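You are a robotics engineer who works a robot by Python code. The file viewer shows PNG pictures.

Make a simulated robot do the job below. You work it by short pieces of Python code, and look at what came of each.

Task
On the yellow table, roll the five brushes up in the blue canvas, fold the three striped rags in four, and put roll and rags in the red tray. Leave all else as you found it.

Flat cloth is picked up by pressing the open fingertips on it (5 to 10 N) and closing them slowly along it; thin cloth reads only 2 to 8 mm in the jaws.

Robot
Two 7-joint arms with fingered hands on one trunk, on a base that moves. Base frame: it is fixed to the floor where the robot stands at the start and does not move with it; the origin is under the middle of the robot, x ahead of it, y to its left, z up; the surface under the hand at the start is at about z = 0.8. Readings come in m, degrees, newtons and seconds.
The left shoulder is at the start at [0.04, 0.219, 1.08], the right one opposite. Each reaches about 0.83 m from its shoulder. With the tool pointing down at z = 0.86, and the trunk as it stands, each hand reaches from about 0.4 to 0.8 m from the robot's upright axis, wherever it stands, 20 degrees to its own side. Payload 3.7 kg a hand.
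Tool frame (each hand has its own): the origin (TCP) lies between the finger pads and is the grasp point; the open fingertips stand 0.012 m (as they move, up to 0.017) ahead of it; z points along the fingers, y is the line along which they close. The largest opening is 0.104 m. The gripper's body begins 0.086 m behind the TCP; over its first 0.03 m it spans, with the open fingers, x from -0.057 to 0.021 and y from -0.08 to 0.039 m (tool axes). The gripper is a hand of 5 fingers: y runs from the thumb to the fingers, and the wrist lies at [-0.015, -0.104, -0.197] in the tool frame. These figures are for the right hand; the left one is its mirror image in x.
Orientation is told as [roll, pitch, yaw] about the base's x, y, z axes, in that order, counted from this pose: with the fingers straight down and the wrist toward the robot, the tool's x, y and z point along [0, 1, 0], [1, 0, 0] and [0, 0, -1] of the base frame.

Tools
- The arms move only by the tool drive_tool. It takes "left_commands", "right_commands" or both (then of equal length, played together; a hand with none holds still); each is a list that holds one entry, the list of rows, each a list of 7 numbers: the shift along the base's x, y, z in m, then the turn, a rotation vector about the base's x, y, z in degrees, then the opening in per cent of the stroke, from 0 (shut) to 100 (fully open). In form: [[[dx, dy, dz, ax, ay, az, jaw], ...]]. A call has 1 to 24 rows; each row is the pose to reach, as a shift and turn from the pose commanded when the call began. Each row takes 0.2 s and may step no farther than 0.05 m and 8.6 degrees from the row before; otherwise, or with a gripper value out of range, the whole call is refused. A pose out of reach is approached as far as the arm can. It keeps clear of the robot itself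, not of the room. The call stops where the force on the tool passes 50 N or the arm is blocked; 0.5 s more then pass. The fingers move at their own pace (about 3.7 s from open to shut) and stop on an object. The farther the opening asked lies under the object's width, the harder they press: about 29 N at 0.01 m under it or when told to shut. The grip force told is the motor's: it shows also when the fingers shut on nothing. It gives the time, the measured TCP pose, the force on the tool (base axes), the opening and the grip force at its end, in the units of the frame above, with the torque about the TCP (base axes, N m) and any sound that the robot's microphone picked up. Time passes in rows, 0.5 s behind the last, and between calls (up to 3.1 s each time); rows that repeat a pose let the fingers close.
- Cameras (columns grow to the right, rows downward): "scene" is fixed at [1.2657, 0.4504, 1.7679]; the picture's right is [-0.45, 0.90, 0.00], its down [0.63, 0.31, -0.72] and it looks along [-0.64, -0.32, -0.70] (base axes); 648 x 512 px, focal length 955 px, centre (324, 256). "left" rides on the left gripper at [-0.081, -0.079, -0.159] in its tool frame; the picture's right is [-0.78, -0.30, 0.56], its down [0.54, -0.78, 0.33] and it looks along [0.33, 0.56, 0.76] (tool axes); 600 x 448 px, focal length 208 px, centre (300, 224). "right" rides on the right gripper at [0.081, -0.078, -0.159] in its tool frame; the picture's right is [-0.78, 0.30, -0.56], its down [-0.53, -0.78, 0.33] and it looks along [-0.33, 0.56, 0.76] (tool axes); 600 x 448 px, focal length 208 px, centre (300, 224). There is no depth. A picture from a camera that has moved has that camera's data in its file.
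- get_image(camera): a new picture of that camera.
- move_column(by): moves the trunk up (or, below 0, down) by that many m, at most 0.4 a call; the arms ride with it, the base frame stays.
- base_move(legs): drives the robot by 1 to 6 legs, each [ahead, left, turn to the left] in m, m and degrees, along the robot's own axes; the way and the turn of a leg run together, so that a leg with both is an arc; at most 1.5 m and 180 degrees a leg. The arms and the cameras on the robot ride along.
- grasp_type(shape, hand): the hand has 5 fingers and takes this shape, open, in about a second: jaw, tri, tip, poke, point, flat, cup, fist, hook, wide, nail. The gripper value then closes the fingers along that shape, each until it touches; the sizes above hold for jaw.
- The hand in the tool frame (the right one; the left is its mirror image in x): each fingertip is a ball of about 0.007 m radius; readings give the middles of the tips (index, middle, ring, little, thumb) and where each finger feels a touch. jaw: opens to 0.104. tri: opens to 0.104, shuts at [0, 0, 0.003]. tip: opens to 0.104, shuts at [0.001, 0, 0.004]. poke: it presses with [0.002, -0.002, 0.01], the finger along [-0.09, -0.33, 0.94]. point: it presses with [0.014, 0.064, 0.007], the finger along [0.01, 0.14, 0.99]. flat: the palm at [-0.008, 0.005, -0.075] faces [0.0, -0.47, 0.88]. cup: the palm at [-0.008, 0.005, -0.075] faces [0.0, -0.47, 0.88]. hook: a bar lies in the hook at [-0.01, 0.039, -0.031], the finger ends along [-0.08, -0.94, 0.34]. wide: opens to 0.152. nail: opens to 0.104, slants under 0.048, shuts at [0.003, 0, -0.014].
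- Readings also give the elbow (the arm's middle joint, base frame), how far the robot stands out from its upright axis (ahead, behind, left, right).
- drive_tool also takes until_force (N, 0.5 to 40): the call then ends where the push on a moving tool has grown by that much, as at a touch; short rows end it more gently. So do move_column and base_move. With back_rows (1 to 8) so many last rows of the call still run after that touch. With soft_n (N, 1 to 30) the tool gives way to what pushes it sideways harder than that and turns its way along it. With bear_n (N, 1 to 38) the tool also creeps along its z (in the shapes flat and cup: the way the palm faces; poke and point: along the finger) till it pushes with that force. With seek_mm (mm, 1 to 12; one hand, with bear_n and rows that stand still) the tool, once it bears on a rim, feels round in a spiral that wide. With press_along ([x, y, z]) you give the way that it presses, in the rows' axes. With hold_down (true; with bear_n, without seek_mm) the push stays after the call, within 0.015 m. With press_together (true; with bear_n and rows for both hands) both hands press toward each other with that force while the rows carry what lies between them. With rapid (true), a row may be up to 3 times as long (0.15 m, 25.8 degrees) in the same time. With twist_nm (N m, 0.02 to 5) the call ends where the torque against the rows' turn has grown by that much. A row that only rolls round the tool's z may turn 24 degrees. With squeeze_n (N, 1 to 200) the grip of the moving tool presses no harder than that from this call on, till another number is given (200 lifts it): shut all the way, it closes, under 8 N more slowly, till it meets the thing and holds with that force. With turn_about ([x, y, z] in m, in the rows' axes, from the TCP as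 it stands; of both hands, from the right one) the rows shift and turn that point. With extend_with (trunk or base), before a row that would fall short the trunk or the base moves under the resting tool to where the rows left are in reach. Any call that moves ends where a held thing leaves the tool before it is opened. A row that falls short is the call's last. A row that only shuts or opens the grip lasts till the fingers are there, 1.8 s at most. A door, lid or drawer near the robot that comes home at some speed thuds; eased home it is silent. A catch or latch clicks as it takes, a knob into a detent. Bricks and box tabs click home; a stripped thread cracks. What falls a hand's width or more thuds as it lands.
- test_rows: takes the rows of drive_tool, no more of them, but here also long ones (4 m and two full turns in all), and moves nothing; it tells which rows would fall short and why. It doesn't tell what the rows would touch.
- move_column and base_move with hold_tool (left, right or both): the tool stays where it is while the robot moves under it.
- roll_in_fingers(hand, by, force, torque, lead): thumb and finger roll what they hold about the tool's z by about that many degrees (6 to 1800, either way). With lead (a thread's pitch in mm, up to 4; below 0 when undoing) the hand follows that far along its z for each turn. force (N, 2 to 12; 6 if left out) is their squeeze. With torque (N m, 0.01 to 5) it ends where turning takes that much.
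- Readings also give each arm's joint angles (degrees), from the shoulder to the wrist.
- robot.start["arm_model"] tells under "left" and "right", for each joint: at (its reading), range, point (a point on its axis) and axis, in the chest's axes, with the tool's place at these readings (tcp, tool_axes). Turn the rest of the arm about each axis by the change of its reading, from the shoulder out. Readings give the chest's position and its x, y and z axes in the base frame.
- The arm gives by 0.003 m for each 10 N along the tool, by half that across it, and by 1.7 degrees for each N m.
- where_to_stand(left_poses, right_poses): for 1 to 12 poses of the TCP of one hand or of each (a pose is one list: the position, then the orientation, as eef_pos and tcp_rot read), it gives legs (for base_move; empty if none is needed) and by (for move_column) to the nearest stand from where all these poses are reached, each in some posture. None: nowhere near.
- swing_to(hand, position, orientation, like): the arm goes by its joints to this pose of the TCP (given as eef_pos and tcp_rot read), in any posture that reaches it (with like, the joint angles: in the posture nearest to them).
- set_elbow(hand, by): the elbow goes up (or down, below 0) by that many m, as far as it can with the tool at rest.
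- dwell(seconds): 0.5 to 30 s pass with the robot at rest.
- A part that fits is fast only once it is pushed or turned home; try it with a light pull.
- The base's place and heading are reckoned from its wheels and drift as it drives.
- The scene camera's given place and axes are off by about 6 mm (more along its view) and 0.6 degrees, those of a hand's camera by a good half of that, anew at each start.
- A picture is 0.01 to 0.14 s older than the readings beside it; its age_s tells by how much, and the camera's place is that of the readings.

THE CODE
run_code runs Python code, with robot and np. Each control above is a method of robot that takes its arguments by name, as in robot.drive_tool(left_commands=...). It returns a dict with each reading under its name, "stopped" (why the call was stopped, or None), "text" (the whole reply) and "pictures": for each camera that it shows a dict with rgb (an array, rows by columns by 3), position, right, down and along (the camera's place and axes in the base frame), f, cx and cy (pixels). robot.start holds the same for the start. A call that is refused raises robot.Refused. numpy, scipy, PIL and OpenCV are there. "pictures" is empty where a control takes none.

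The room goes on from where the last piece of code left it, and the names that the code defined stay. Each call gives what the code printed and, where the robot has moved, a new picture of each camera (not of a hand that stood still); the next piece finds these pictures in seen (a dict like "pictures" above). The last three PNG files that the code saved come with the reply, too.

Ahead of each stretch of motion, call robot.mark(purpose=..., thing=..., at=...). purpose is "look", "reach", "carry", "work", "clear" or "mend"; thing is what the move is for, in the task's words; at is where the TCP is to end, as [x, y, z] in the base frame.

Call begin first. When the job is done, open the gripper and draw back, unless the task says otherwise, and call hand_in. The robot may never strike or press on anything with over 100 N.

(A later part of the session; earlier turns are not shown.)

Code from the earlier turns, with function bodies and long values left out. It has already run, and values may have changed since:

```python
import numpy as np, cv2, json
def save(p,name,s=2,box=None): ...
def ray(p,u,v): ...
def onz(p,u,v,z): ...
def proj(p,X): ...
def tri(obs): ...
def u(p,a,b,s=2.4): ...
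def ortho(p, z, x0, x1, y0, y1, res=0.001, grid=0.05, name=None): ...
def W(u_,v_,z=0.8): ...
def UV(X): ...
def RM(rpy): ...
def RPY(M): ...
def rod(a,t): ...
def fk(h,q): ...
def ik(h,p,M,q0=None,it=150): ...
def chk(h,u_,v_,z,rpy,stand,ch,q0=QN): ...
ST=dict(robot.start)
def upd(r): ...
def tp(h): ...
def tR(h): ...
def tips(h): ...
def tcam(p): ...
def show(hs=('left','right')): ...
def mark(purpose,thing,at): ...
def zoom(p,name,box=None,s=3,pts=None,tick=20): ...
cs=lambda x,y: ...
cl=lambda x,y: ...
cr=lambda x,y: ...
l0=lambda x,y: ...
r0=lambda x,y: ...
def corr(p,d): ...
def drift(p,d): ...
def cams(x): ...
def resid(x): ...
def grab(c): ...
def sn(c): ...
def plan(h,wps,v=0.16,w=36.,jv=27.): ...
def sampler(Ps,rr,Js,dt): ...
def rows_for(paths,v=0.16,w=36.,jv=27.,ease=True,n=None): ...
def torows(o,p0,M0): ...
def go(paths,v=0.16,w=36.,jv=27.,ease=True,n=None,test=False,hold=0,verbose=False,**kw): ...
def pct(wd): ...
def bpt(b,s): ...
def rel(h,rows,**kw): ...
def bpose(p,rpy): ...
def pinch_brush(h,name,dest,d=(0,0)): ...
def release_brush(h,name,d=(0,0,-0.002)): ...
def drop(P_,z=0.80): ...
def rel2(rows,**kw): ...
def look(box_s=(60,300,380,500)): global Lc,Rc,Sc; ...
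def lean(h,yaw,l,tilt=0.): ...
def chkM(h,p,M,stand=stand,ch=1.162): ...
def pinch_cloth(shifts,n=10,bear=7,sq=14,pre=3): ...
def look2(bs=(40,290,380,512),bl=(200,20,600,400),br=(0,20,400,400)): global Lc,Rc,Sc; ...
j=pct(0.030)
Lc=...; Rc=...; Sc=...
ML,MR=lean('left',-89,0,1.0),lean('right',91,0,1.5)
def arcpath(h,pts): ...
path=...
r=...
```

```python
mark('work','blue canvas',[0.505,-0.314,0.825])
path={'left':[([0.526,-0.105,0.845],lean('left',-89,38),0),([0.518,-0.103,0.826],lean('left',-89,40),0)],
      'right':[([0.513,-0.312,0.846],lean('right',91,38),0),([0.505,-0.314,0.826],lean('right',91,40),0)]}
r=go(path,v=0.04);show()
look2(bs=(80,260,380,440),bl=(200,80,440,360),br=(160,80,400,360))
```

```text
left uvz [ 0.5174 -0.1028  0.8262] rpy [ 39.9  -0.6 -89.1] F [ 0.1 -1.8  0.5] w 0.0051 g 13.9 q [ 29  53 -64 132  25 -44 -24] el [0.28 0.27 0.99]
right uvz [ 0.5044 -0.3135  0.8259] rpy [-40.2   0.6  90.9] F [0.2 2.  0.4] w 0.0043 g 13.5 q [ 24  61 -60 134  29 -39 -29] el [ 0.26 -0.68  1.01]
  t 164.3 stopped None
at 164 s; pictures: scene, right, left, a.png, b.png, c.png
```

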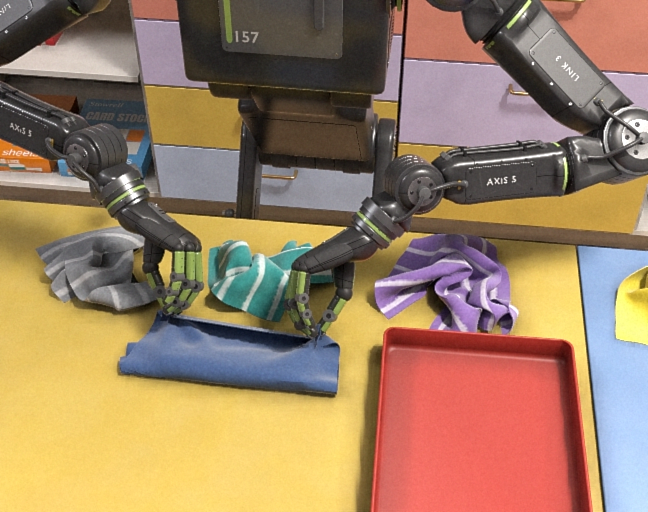

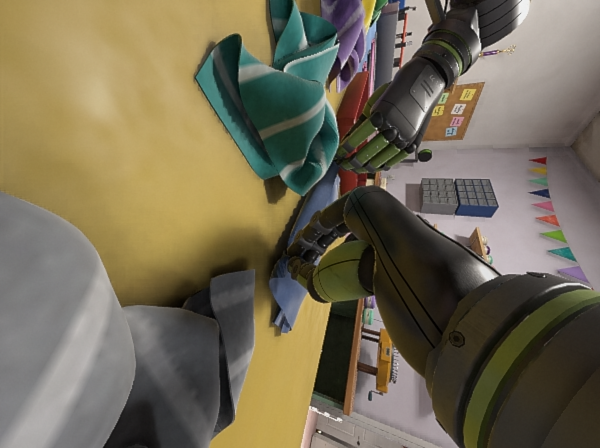

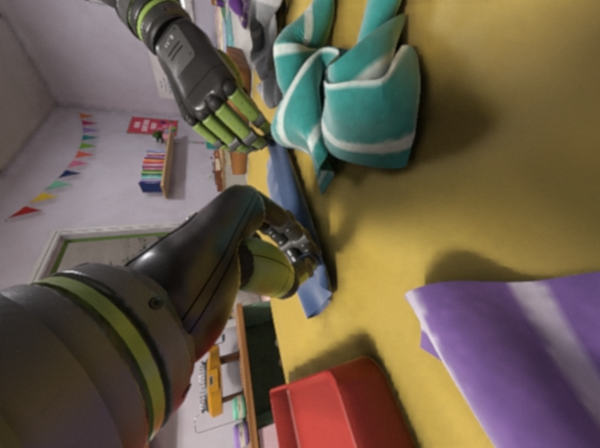

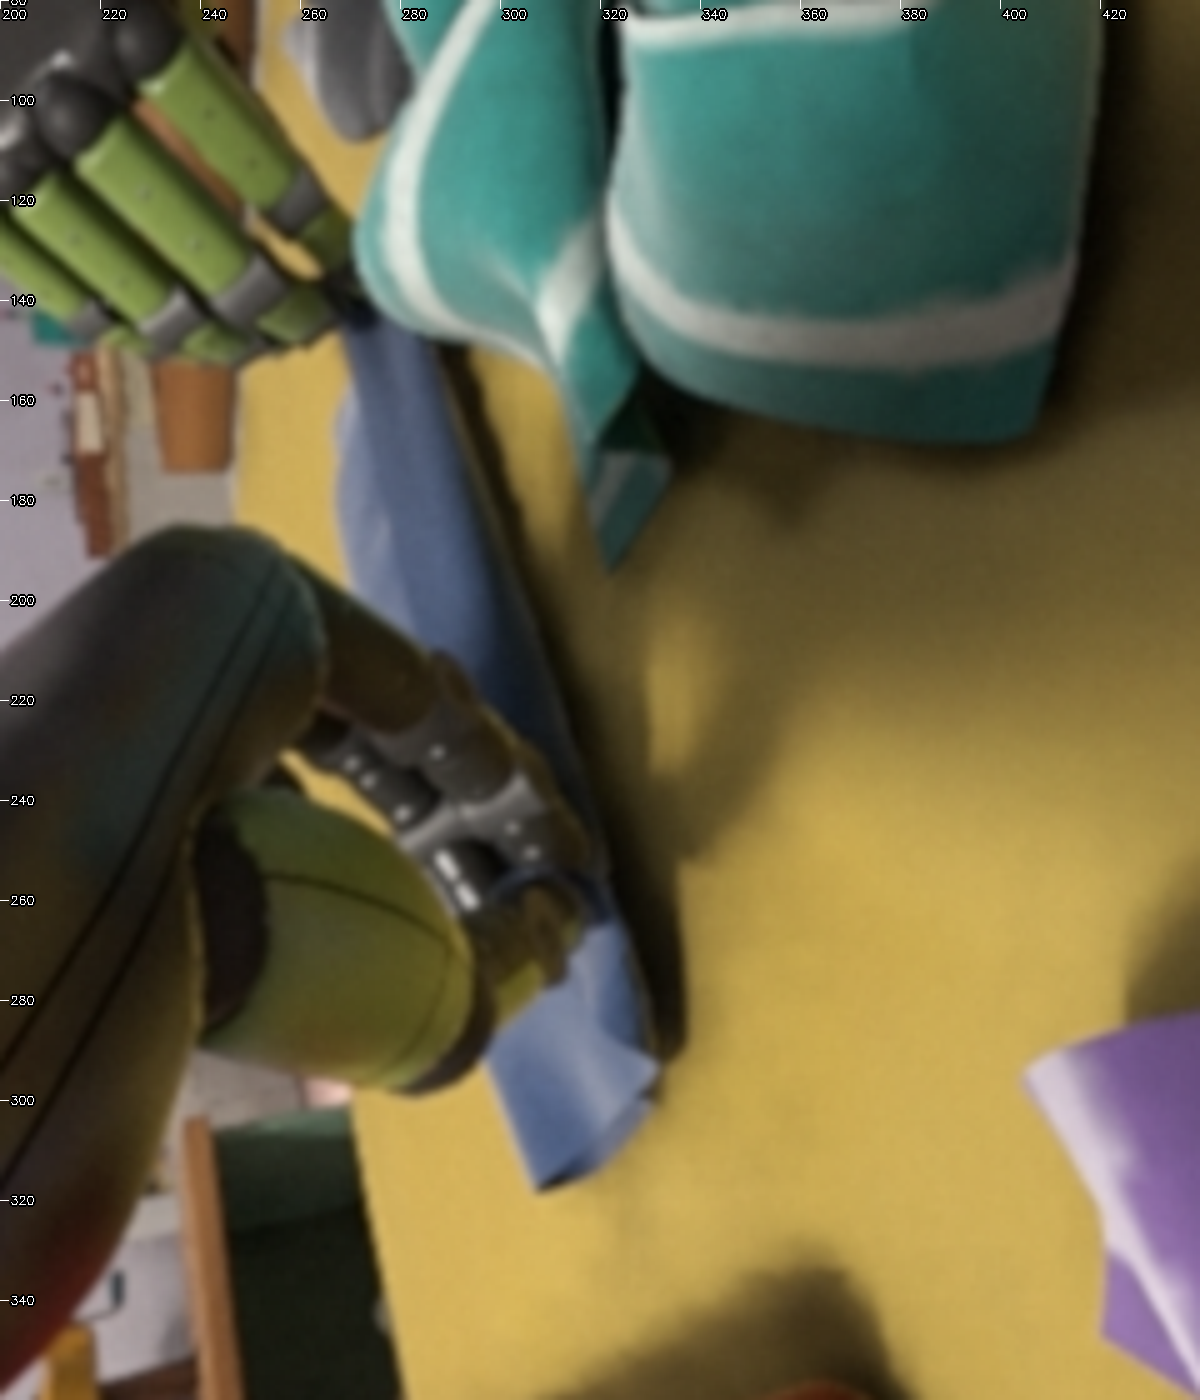

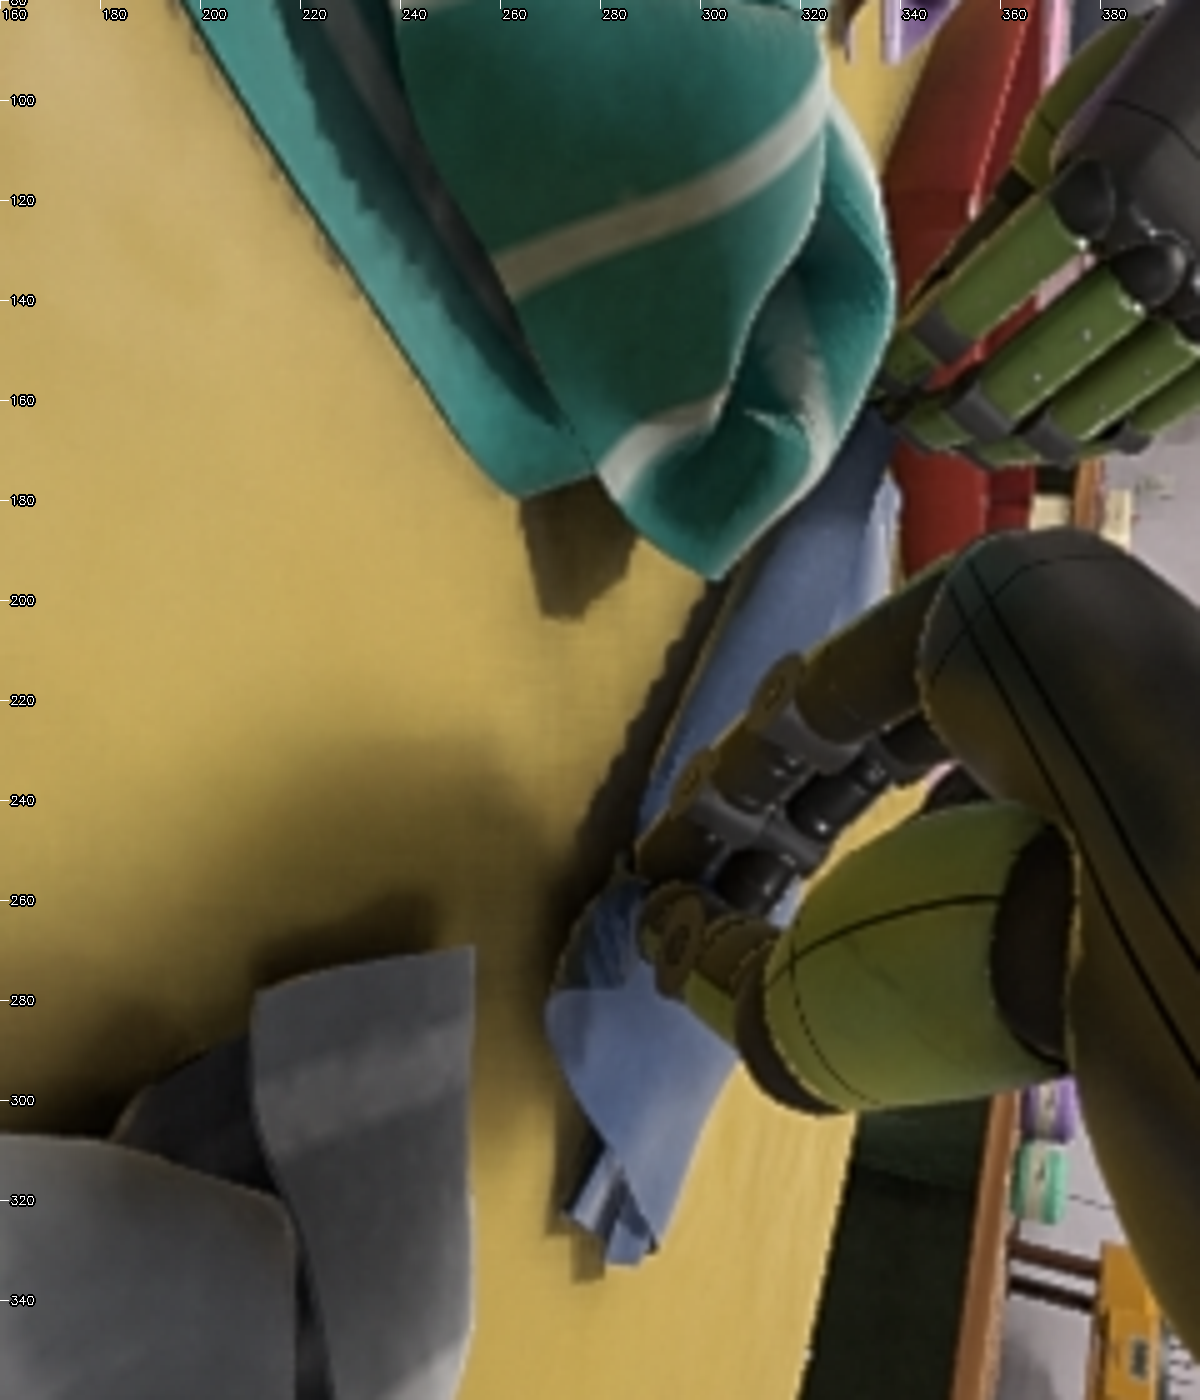

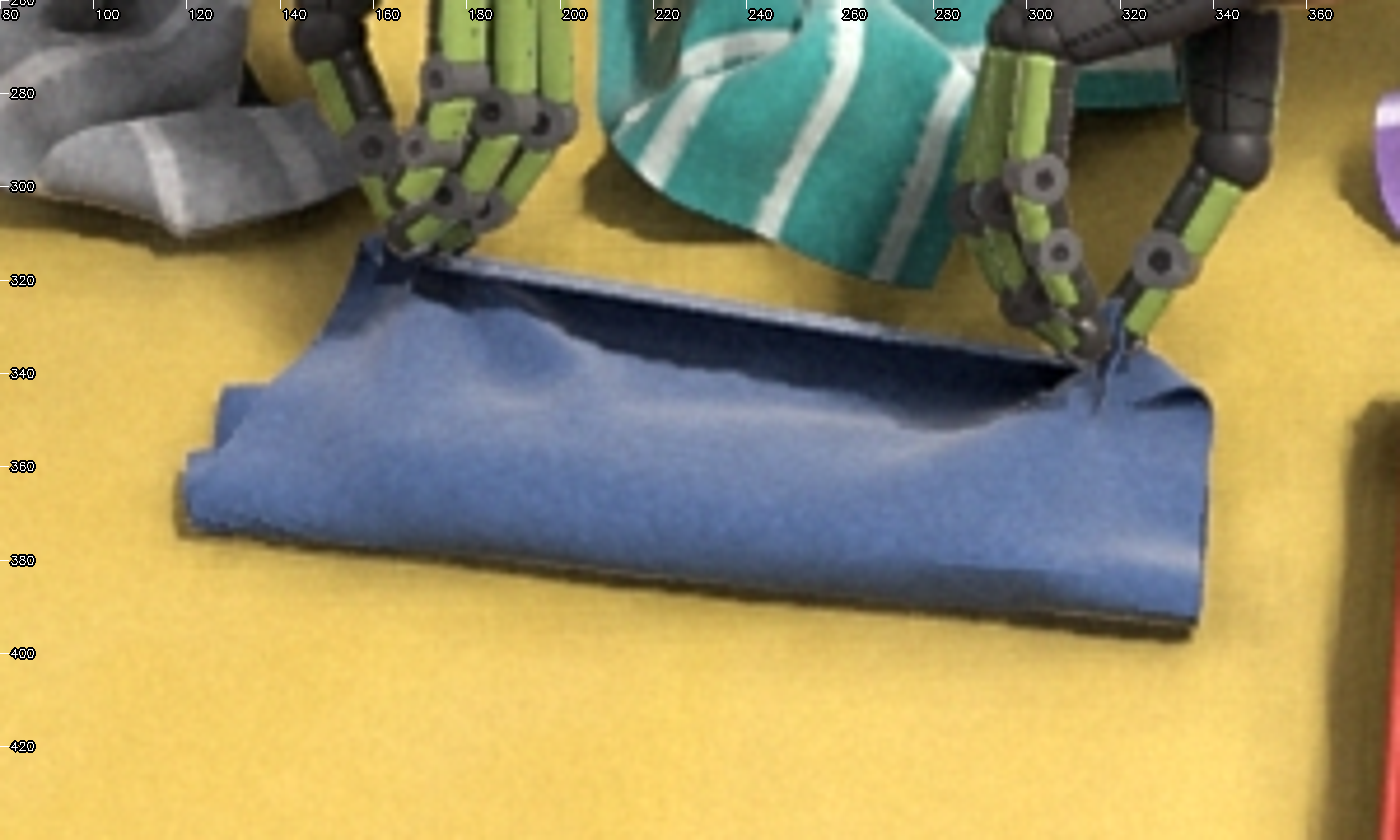

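```python
mark('clear','blue canvas',[0.52,-0.36,0.90])
j=pct(0.026)
path={'left':[([0.516,-0.096,0.826],None,j),([0.506,-0.092,0.845],None,j),([0.52,-0.04,0.90],lean('left',-70,15),pct(0.04))],
      'right':[([0.503,-0.320,0.826],None,j),([0.494,-0.325,0.845],None,j),([0.52,-0.38,0.90],lean('right',70,15),pct(0.04))]}
r=go(path,v=0.10);show()
look2(bs=(80,260,380,440),bl=(200,20,500,320),br=(100,20,400,320))
```

```text
left uvz [ 0.5205 -0.0398  0.9002] rpy [ 14.1  -5.3 -70.7] F [0.3 0.1 0.2] w 0.0389 g 0.1 q [ 42  65 -52 132  66 -53 -14] el [0.28 0.31 1.06]
right uvz [ 0.521  -0.3805  0.9005] rpy [-14.1  -4.8  70.6] F [0.1 0.2 0.2] w 0.0394 g 0.1 q [ 39  72 -50 131  74 -48 -22] el [ 0.26 -0.71  1.08]
  t 167.6 stopped None
at 168 s; pictures: scene, right, left, a.png, b.png, c.png
```

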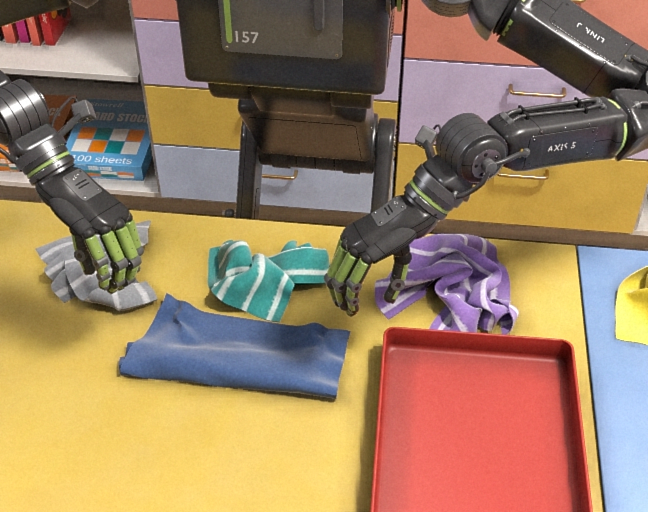

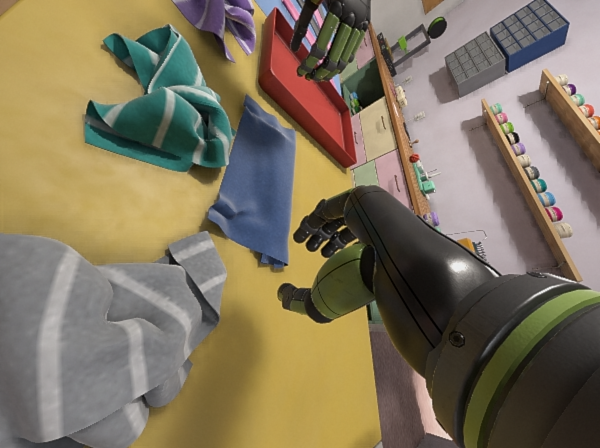

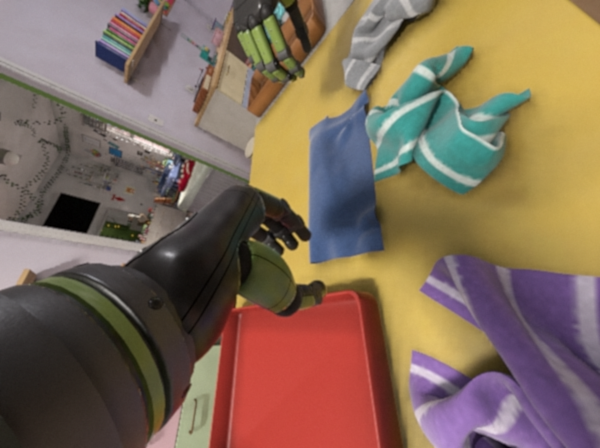

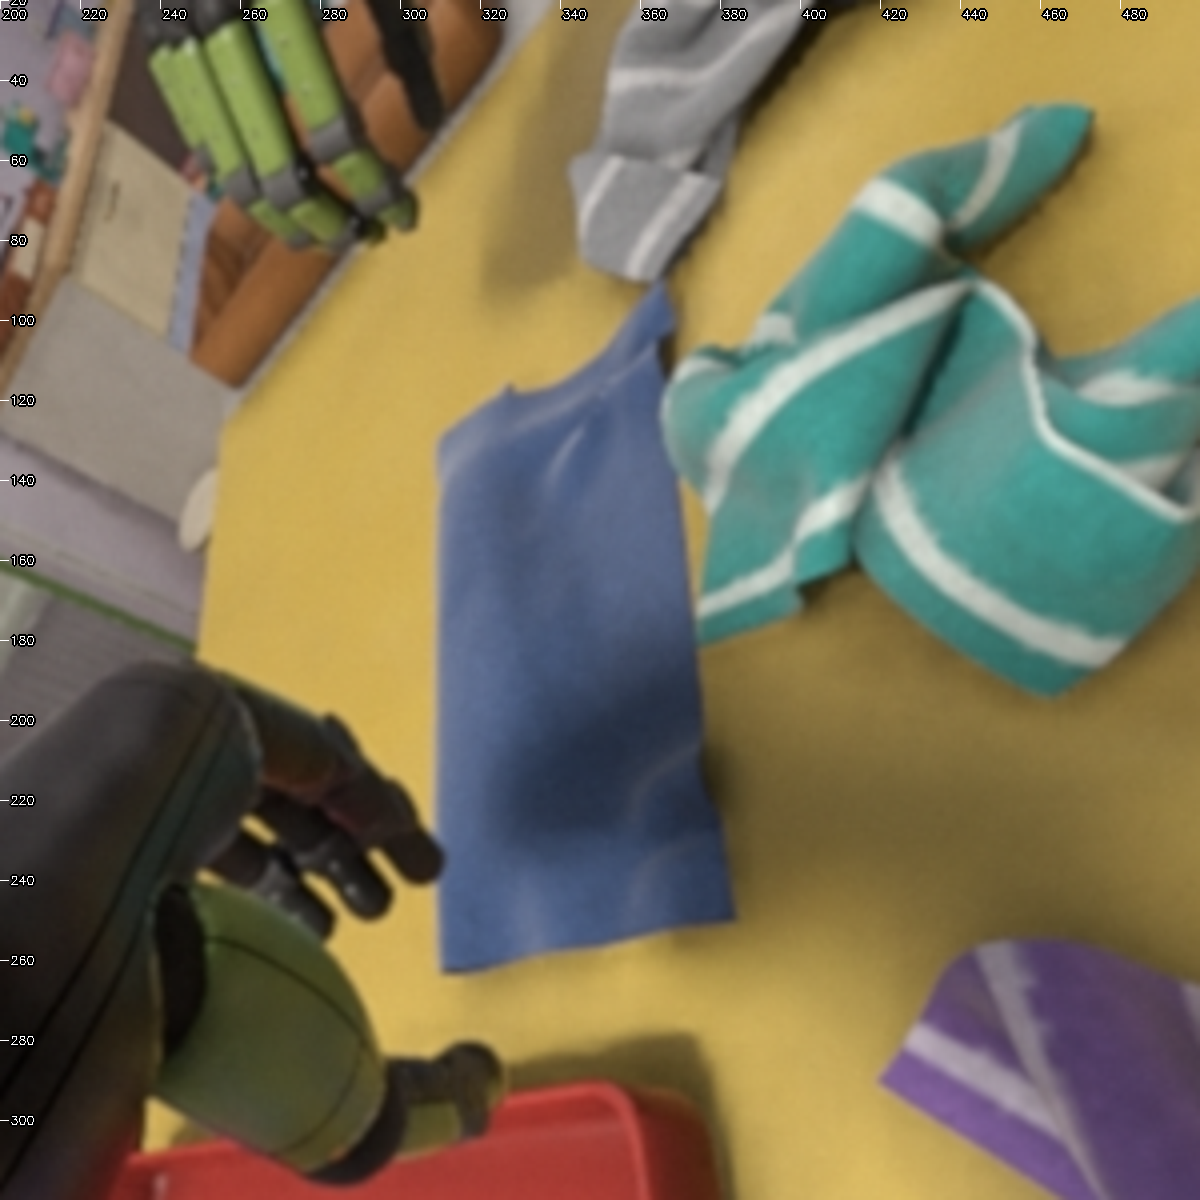

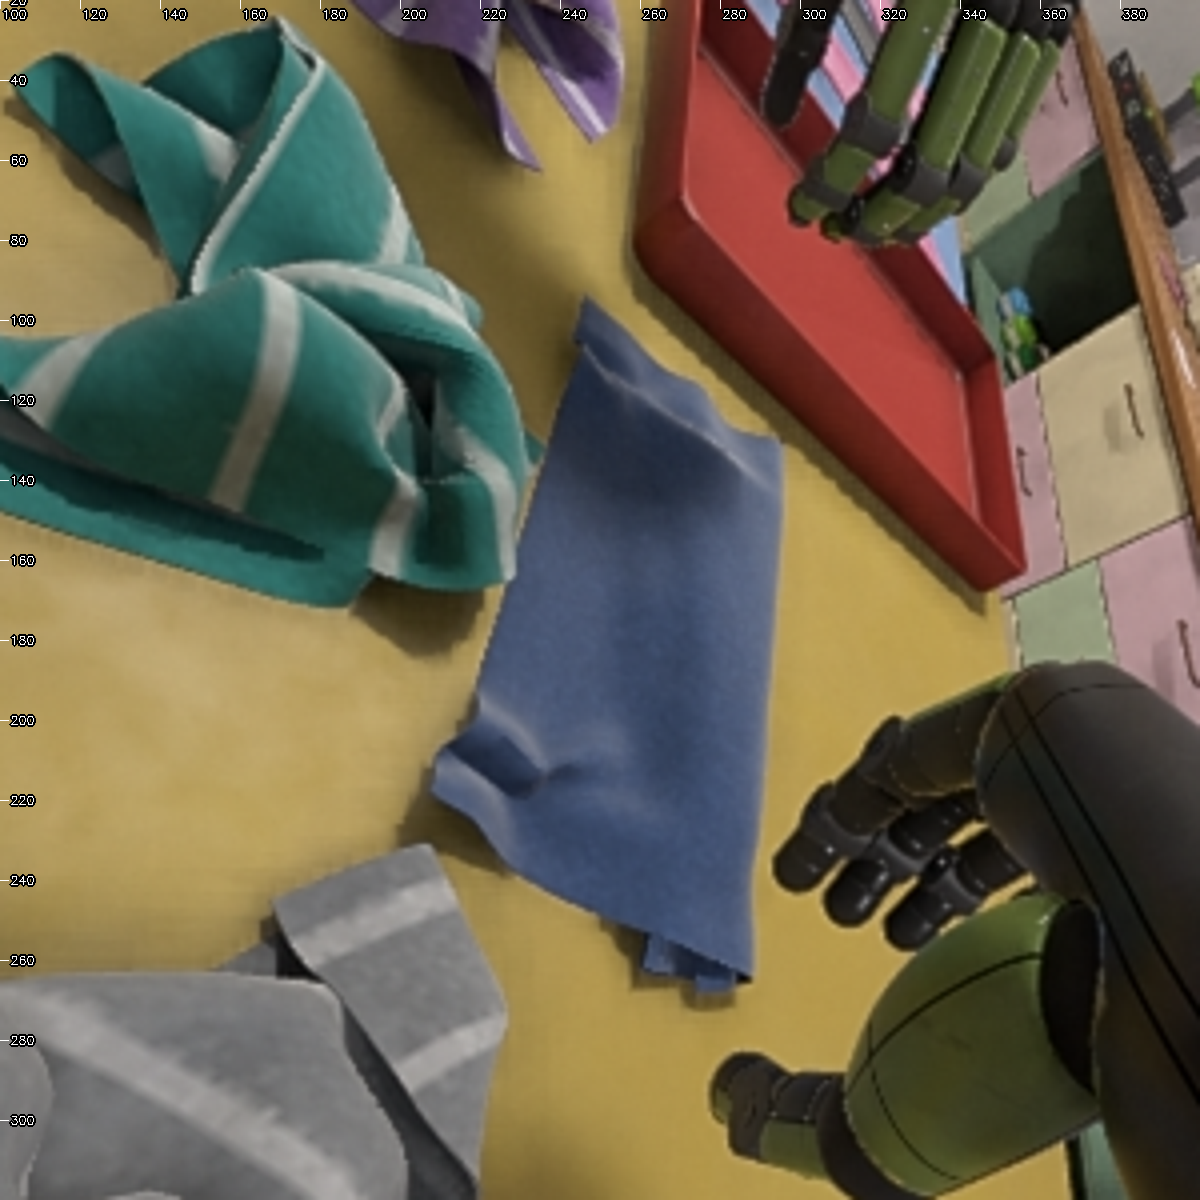

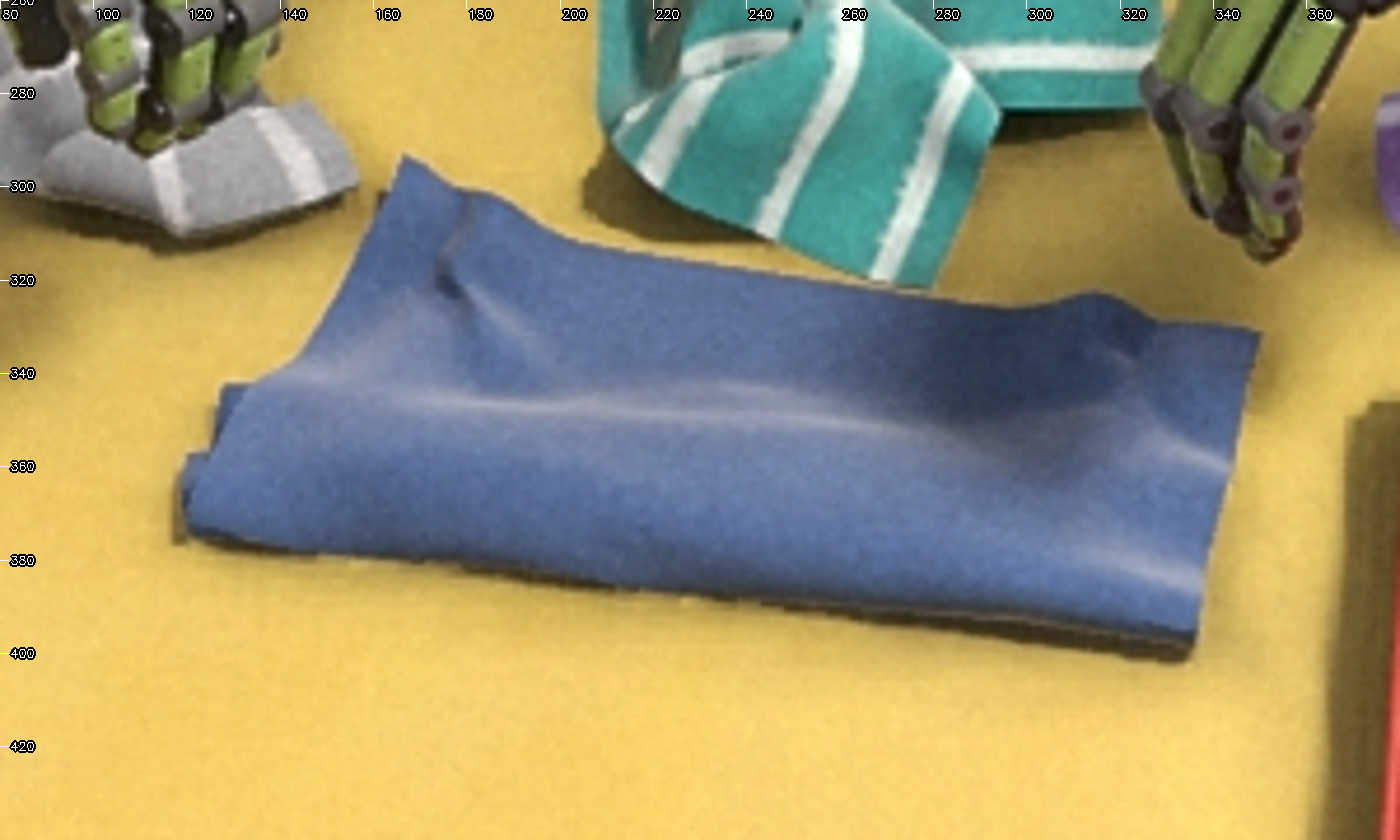

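```python
for q in [(160,379),(230,386),(300,393)]: print(onz(Sc,*q,0.806).round(4))
for q in [(167,294),(230,316),(300,326),(350,331)]: print(onz(Sc,*q,0.801).round(4))
print(onz(Sc,127,343,0.806).round(4))
mark('reach','roll',[0.582,-0.212,0.812])
j=pct(0.062)
path={'right':[([0.575,-0.235,0.87],[0,2,10],j),([0.581,-0.212,0.84],[0,2,0],j),([0.581,-0.212,0.812],[0,2,0],j)],
      'left':[([0.53,0.03,0.92],lean('left',-55,5),None)]}
r=go(path,v=0.12,test=True)
r=go(path,v=0.12);show();print(tips('right').round(4))
look2(bs=(80,260,380,440),bl=(300,20,600,320),br=(100,100,420,400))
```

```text
[ 0.61   -0.2972  0.806 ]
[ 0.6098 -0.2065  0.806 ]
[ 0.6095 -0.1171  0.806 ]
[ 0.4584 -0.3267  0.801 ]
[ 0.4879 -0.2314  0.801 ]
[ 0.4939 -0.1342  0.801 ]
[ 0.4942 -0.0664  0.801 ]
[ 0.5568 -0.3555  0.806 ]
13 rows: every row is in reach
left fingertips at the last pose, as now bent (base frame): [[0.509, 0.183, 0.916], [0.519, 0.196, 0.918], [0.529, 0.21, 0.923], [0.538, 0.221, 0.936], [0.469, 0.22, 0.915]]
right fingertips at the last pose, as now bent (base frame): [[0.641, 0.006, 0.807], [0.647, -0.01, 0.807], [0.654, -0.026, 0.81], [0.66, -0.039, 0.823], [0.591, -0.018, 0.809]]
left uvz [0.5303 0.0294 0.9191] rpy [  4.2  -2.7 -55.3] F [0.1 0.4 0.3] w 0.0389 g 0.0 q [ 43  74 -48 127  79 -55  -8] el [0.26 0.33 1.1 ]
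right uvz [ 0.5805 -0.212   0.8116] rpy [-0.4  2.1 -0. ] F [0.  0.3 0.3] w 0.0602 g 0.1 q [ 41  18 -63 109  13 -96  65] el [ 0.38 -0.49  0.93]
  t 171.3 stopped None
[[ 0.6185 -0.2061  0.8062]
 [ 0.6183 -0.2231  0.8065]
 [ 0.6176 -0.2398  0.8104]
 [ 0.6208 -0.2532  0.8223]
 [ 0.5419 -0.212   0.8101]]
at 171 s; pictures: scene, right, left, a.png, b.png, c.png
```

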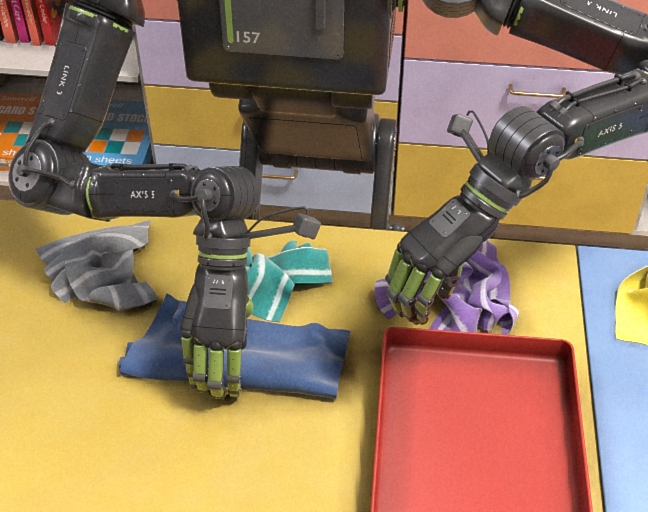

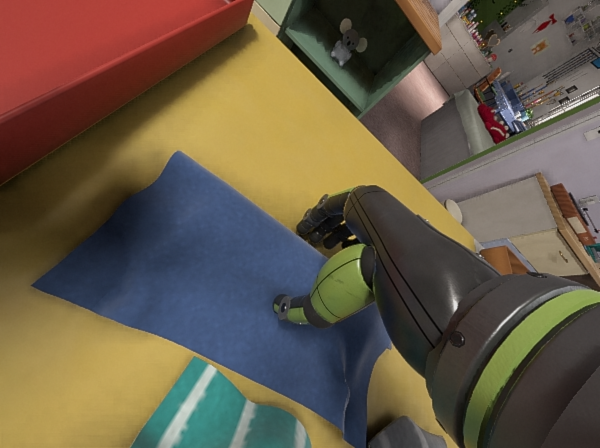

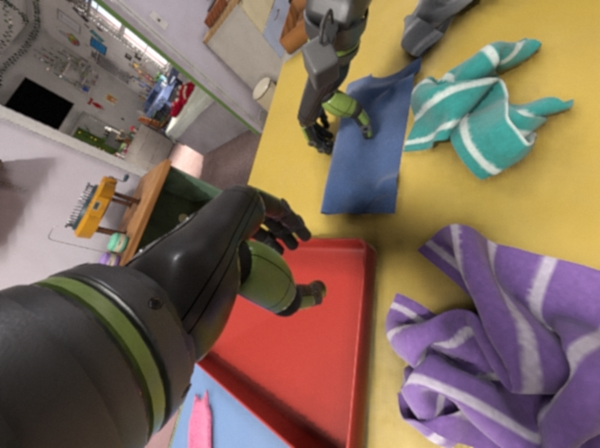

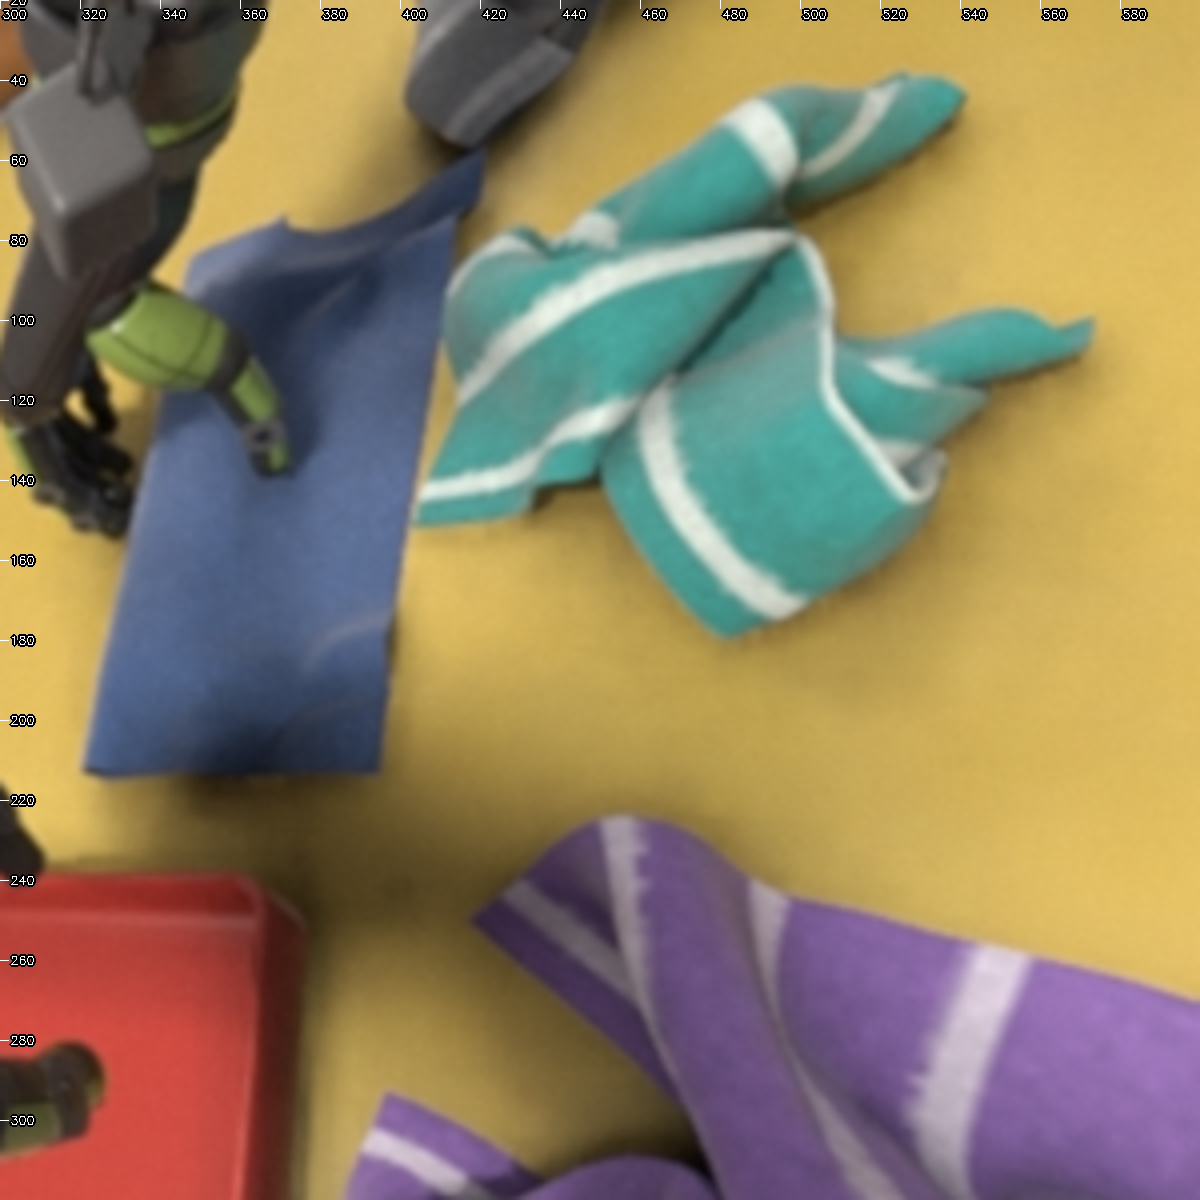

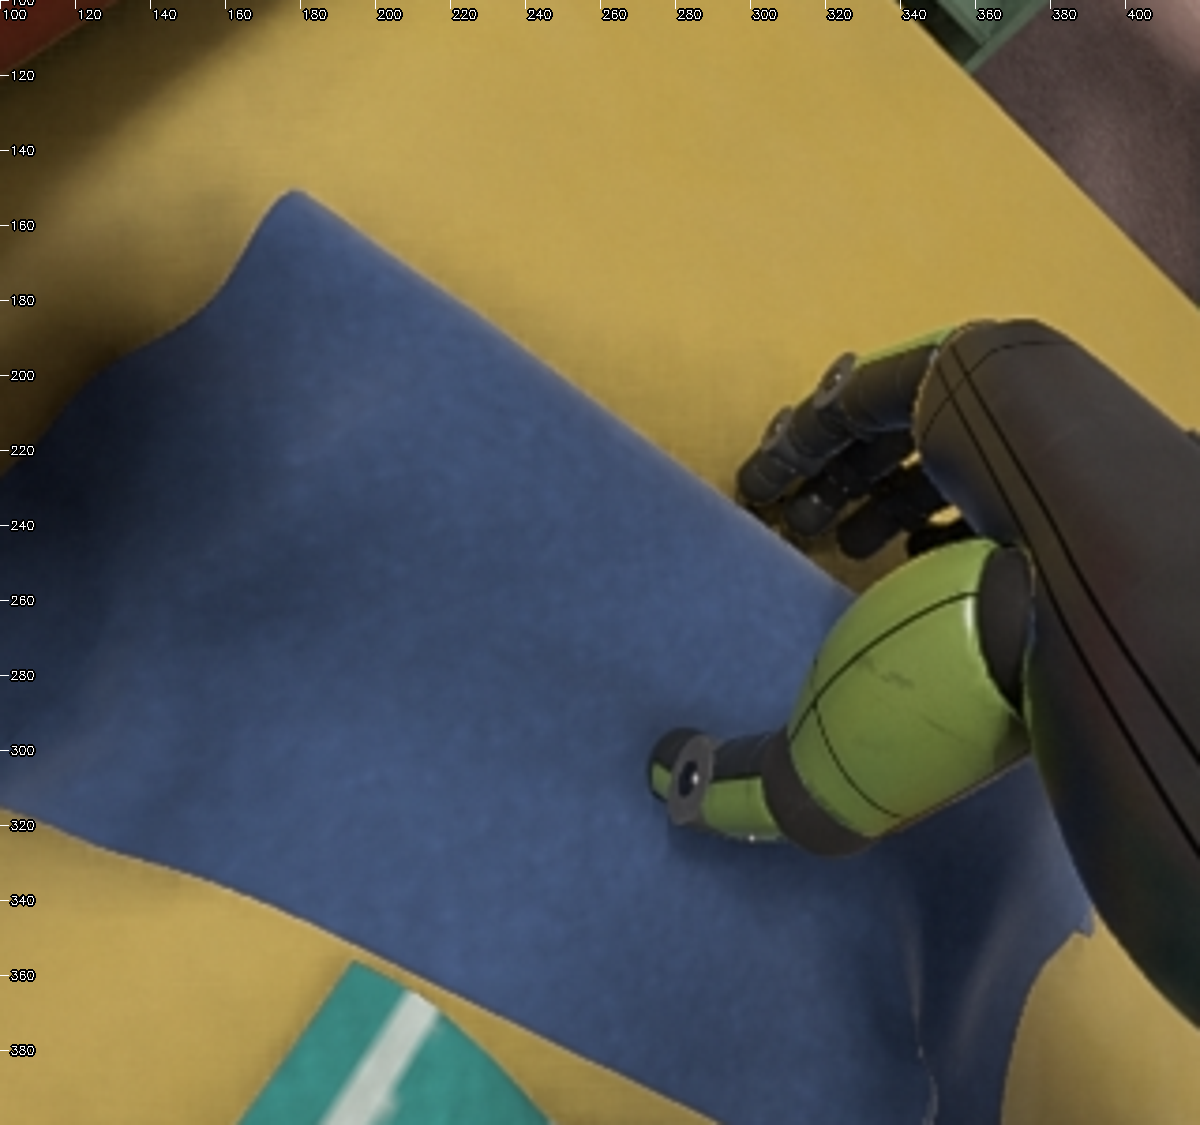

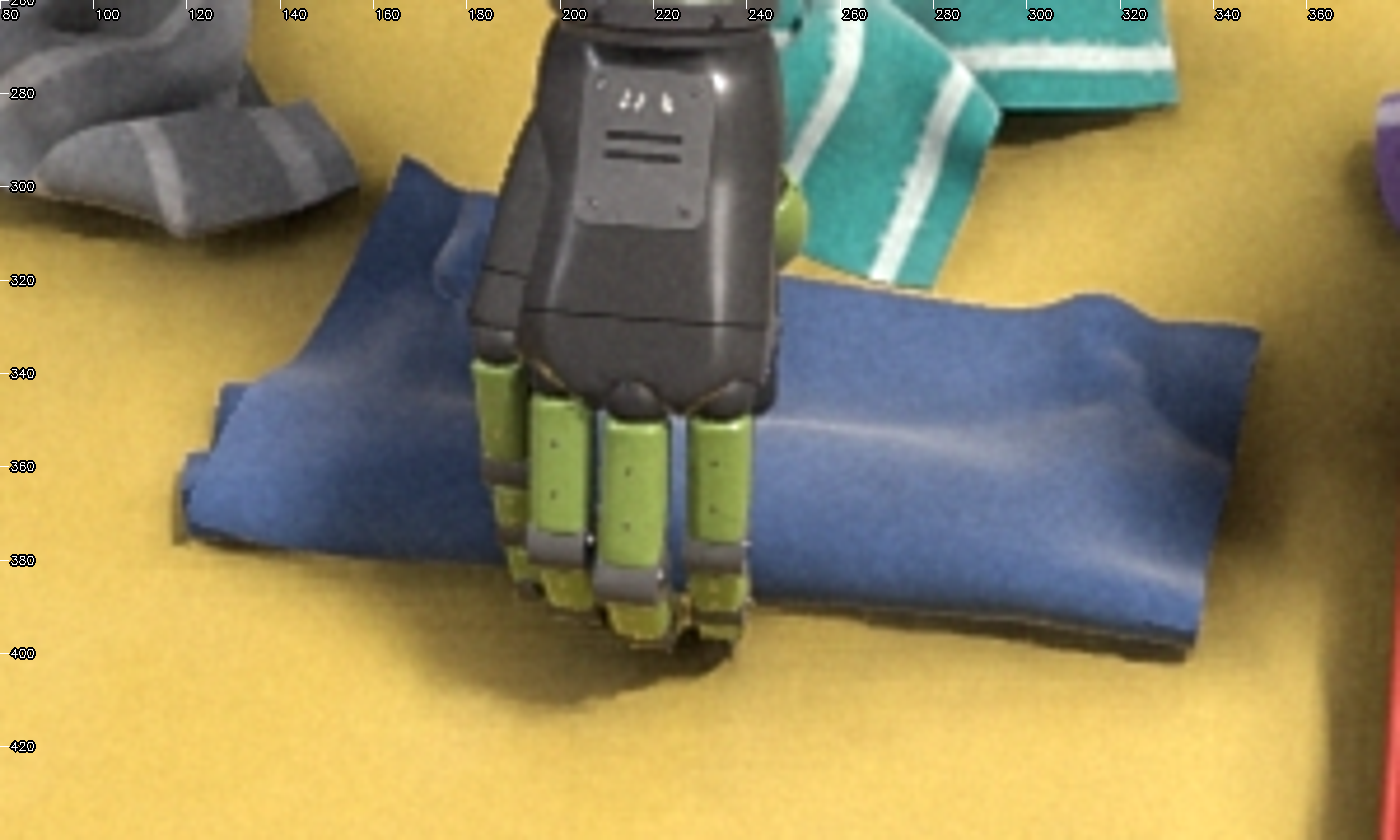

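```python
mark('work','roll',[0.579,-0.212,0.811])
r=go({'right':[([0.579,-0.212,0.8112],[0,0.5,0],pct(0.045)),([0.579,-0.212,0.8112],[0,0,0],pct(0.015))]},jv=20,squeeze_n=10,hold=2);show('right');print(tips('right').round(4));print(ST.get('right_touch'))
look2(bs=(80,260,380,440),bl=(280,40,460,240),br=(0,100,420,448))
```

```text
right uvz [ 0.5792 -0.2119  0.8122] rpy [ 0.4 -0.2  0.2] F [ 0.3 -0.2  2.9] w 0.0367 g 10.2 q [ 40  19 -64 111  10 -94  66] el [ 0.38 -0.5   0.93]
  t 174.4 stopped None
[[ 0.6057 -0.2058  0.8085]
 [ 0.6052 -0.2241  0.8084]
 [ 0.6025 -0.2398  0.8108]
 [ 0.602  -0.2548  0.8248]
 [ 0.5542 -0.2115  0.8084]]
[None, None, None, None, [-0.0002, -0.0189, 0.0029]]
at 174 s; pictures: scene, right, a.png, b.png, c.png
```

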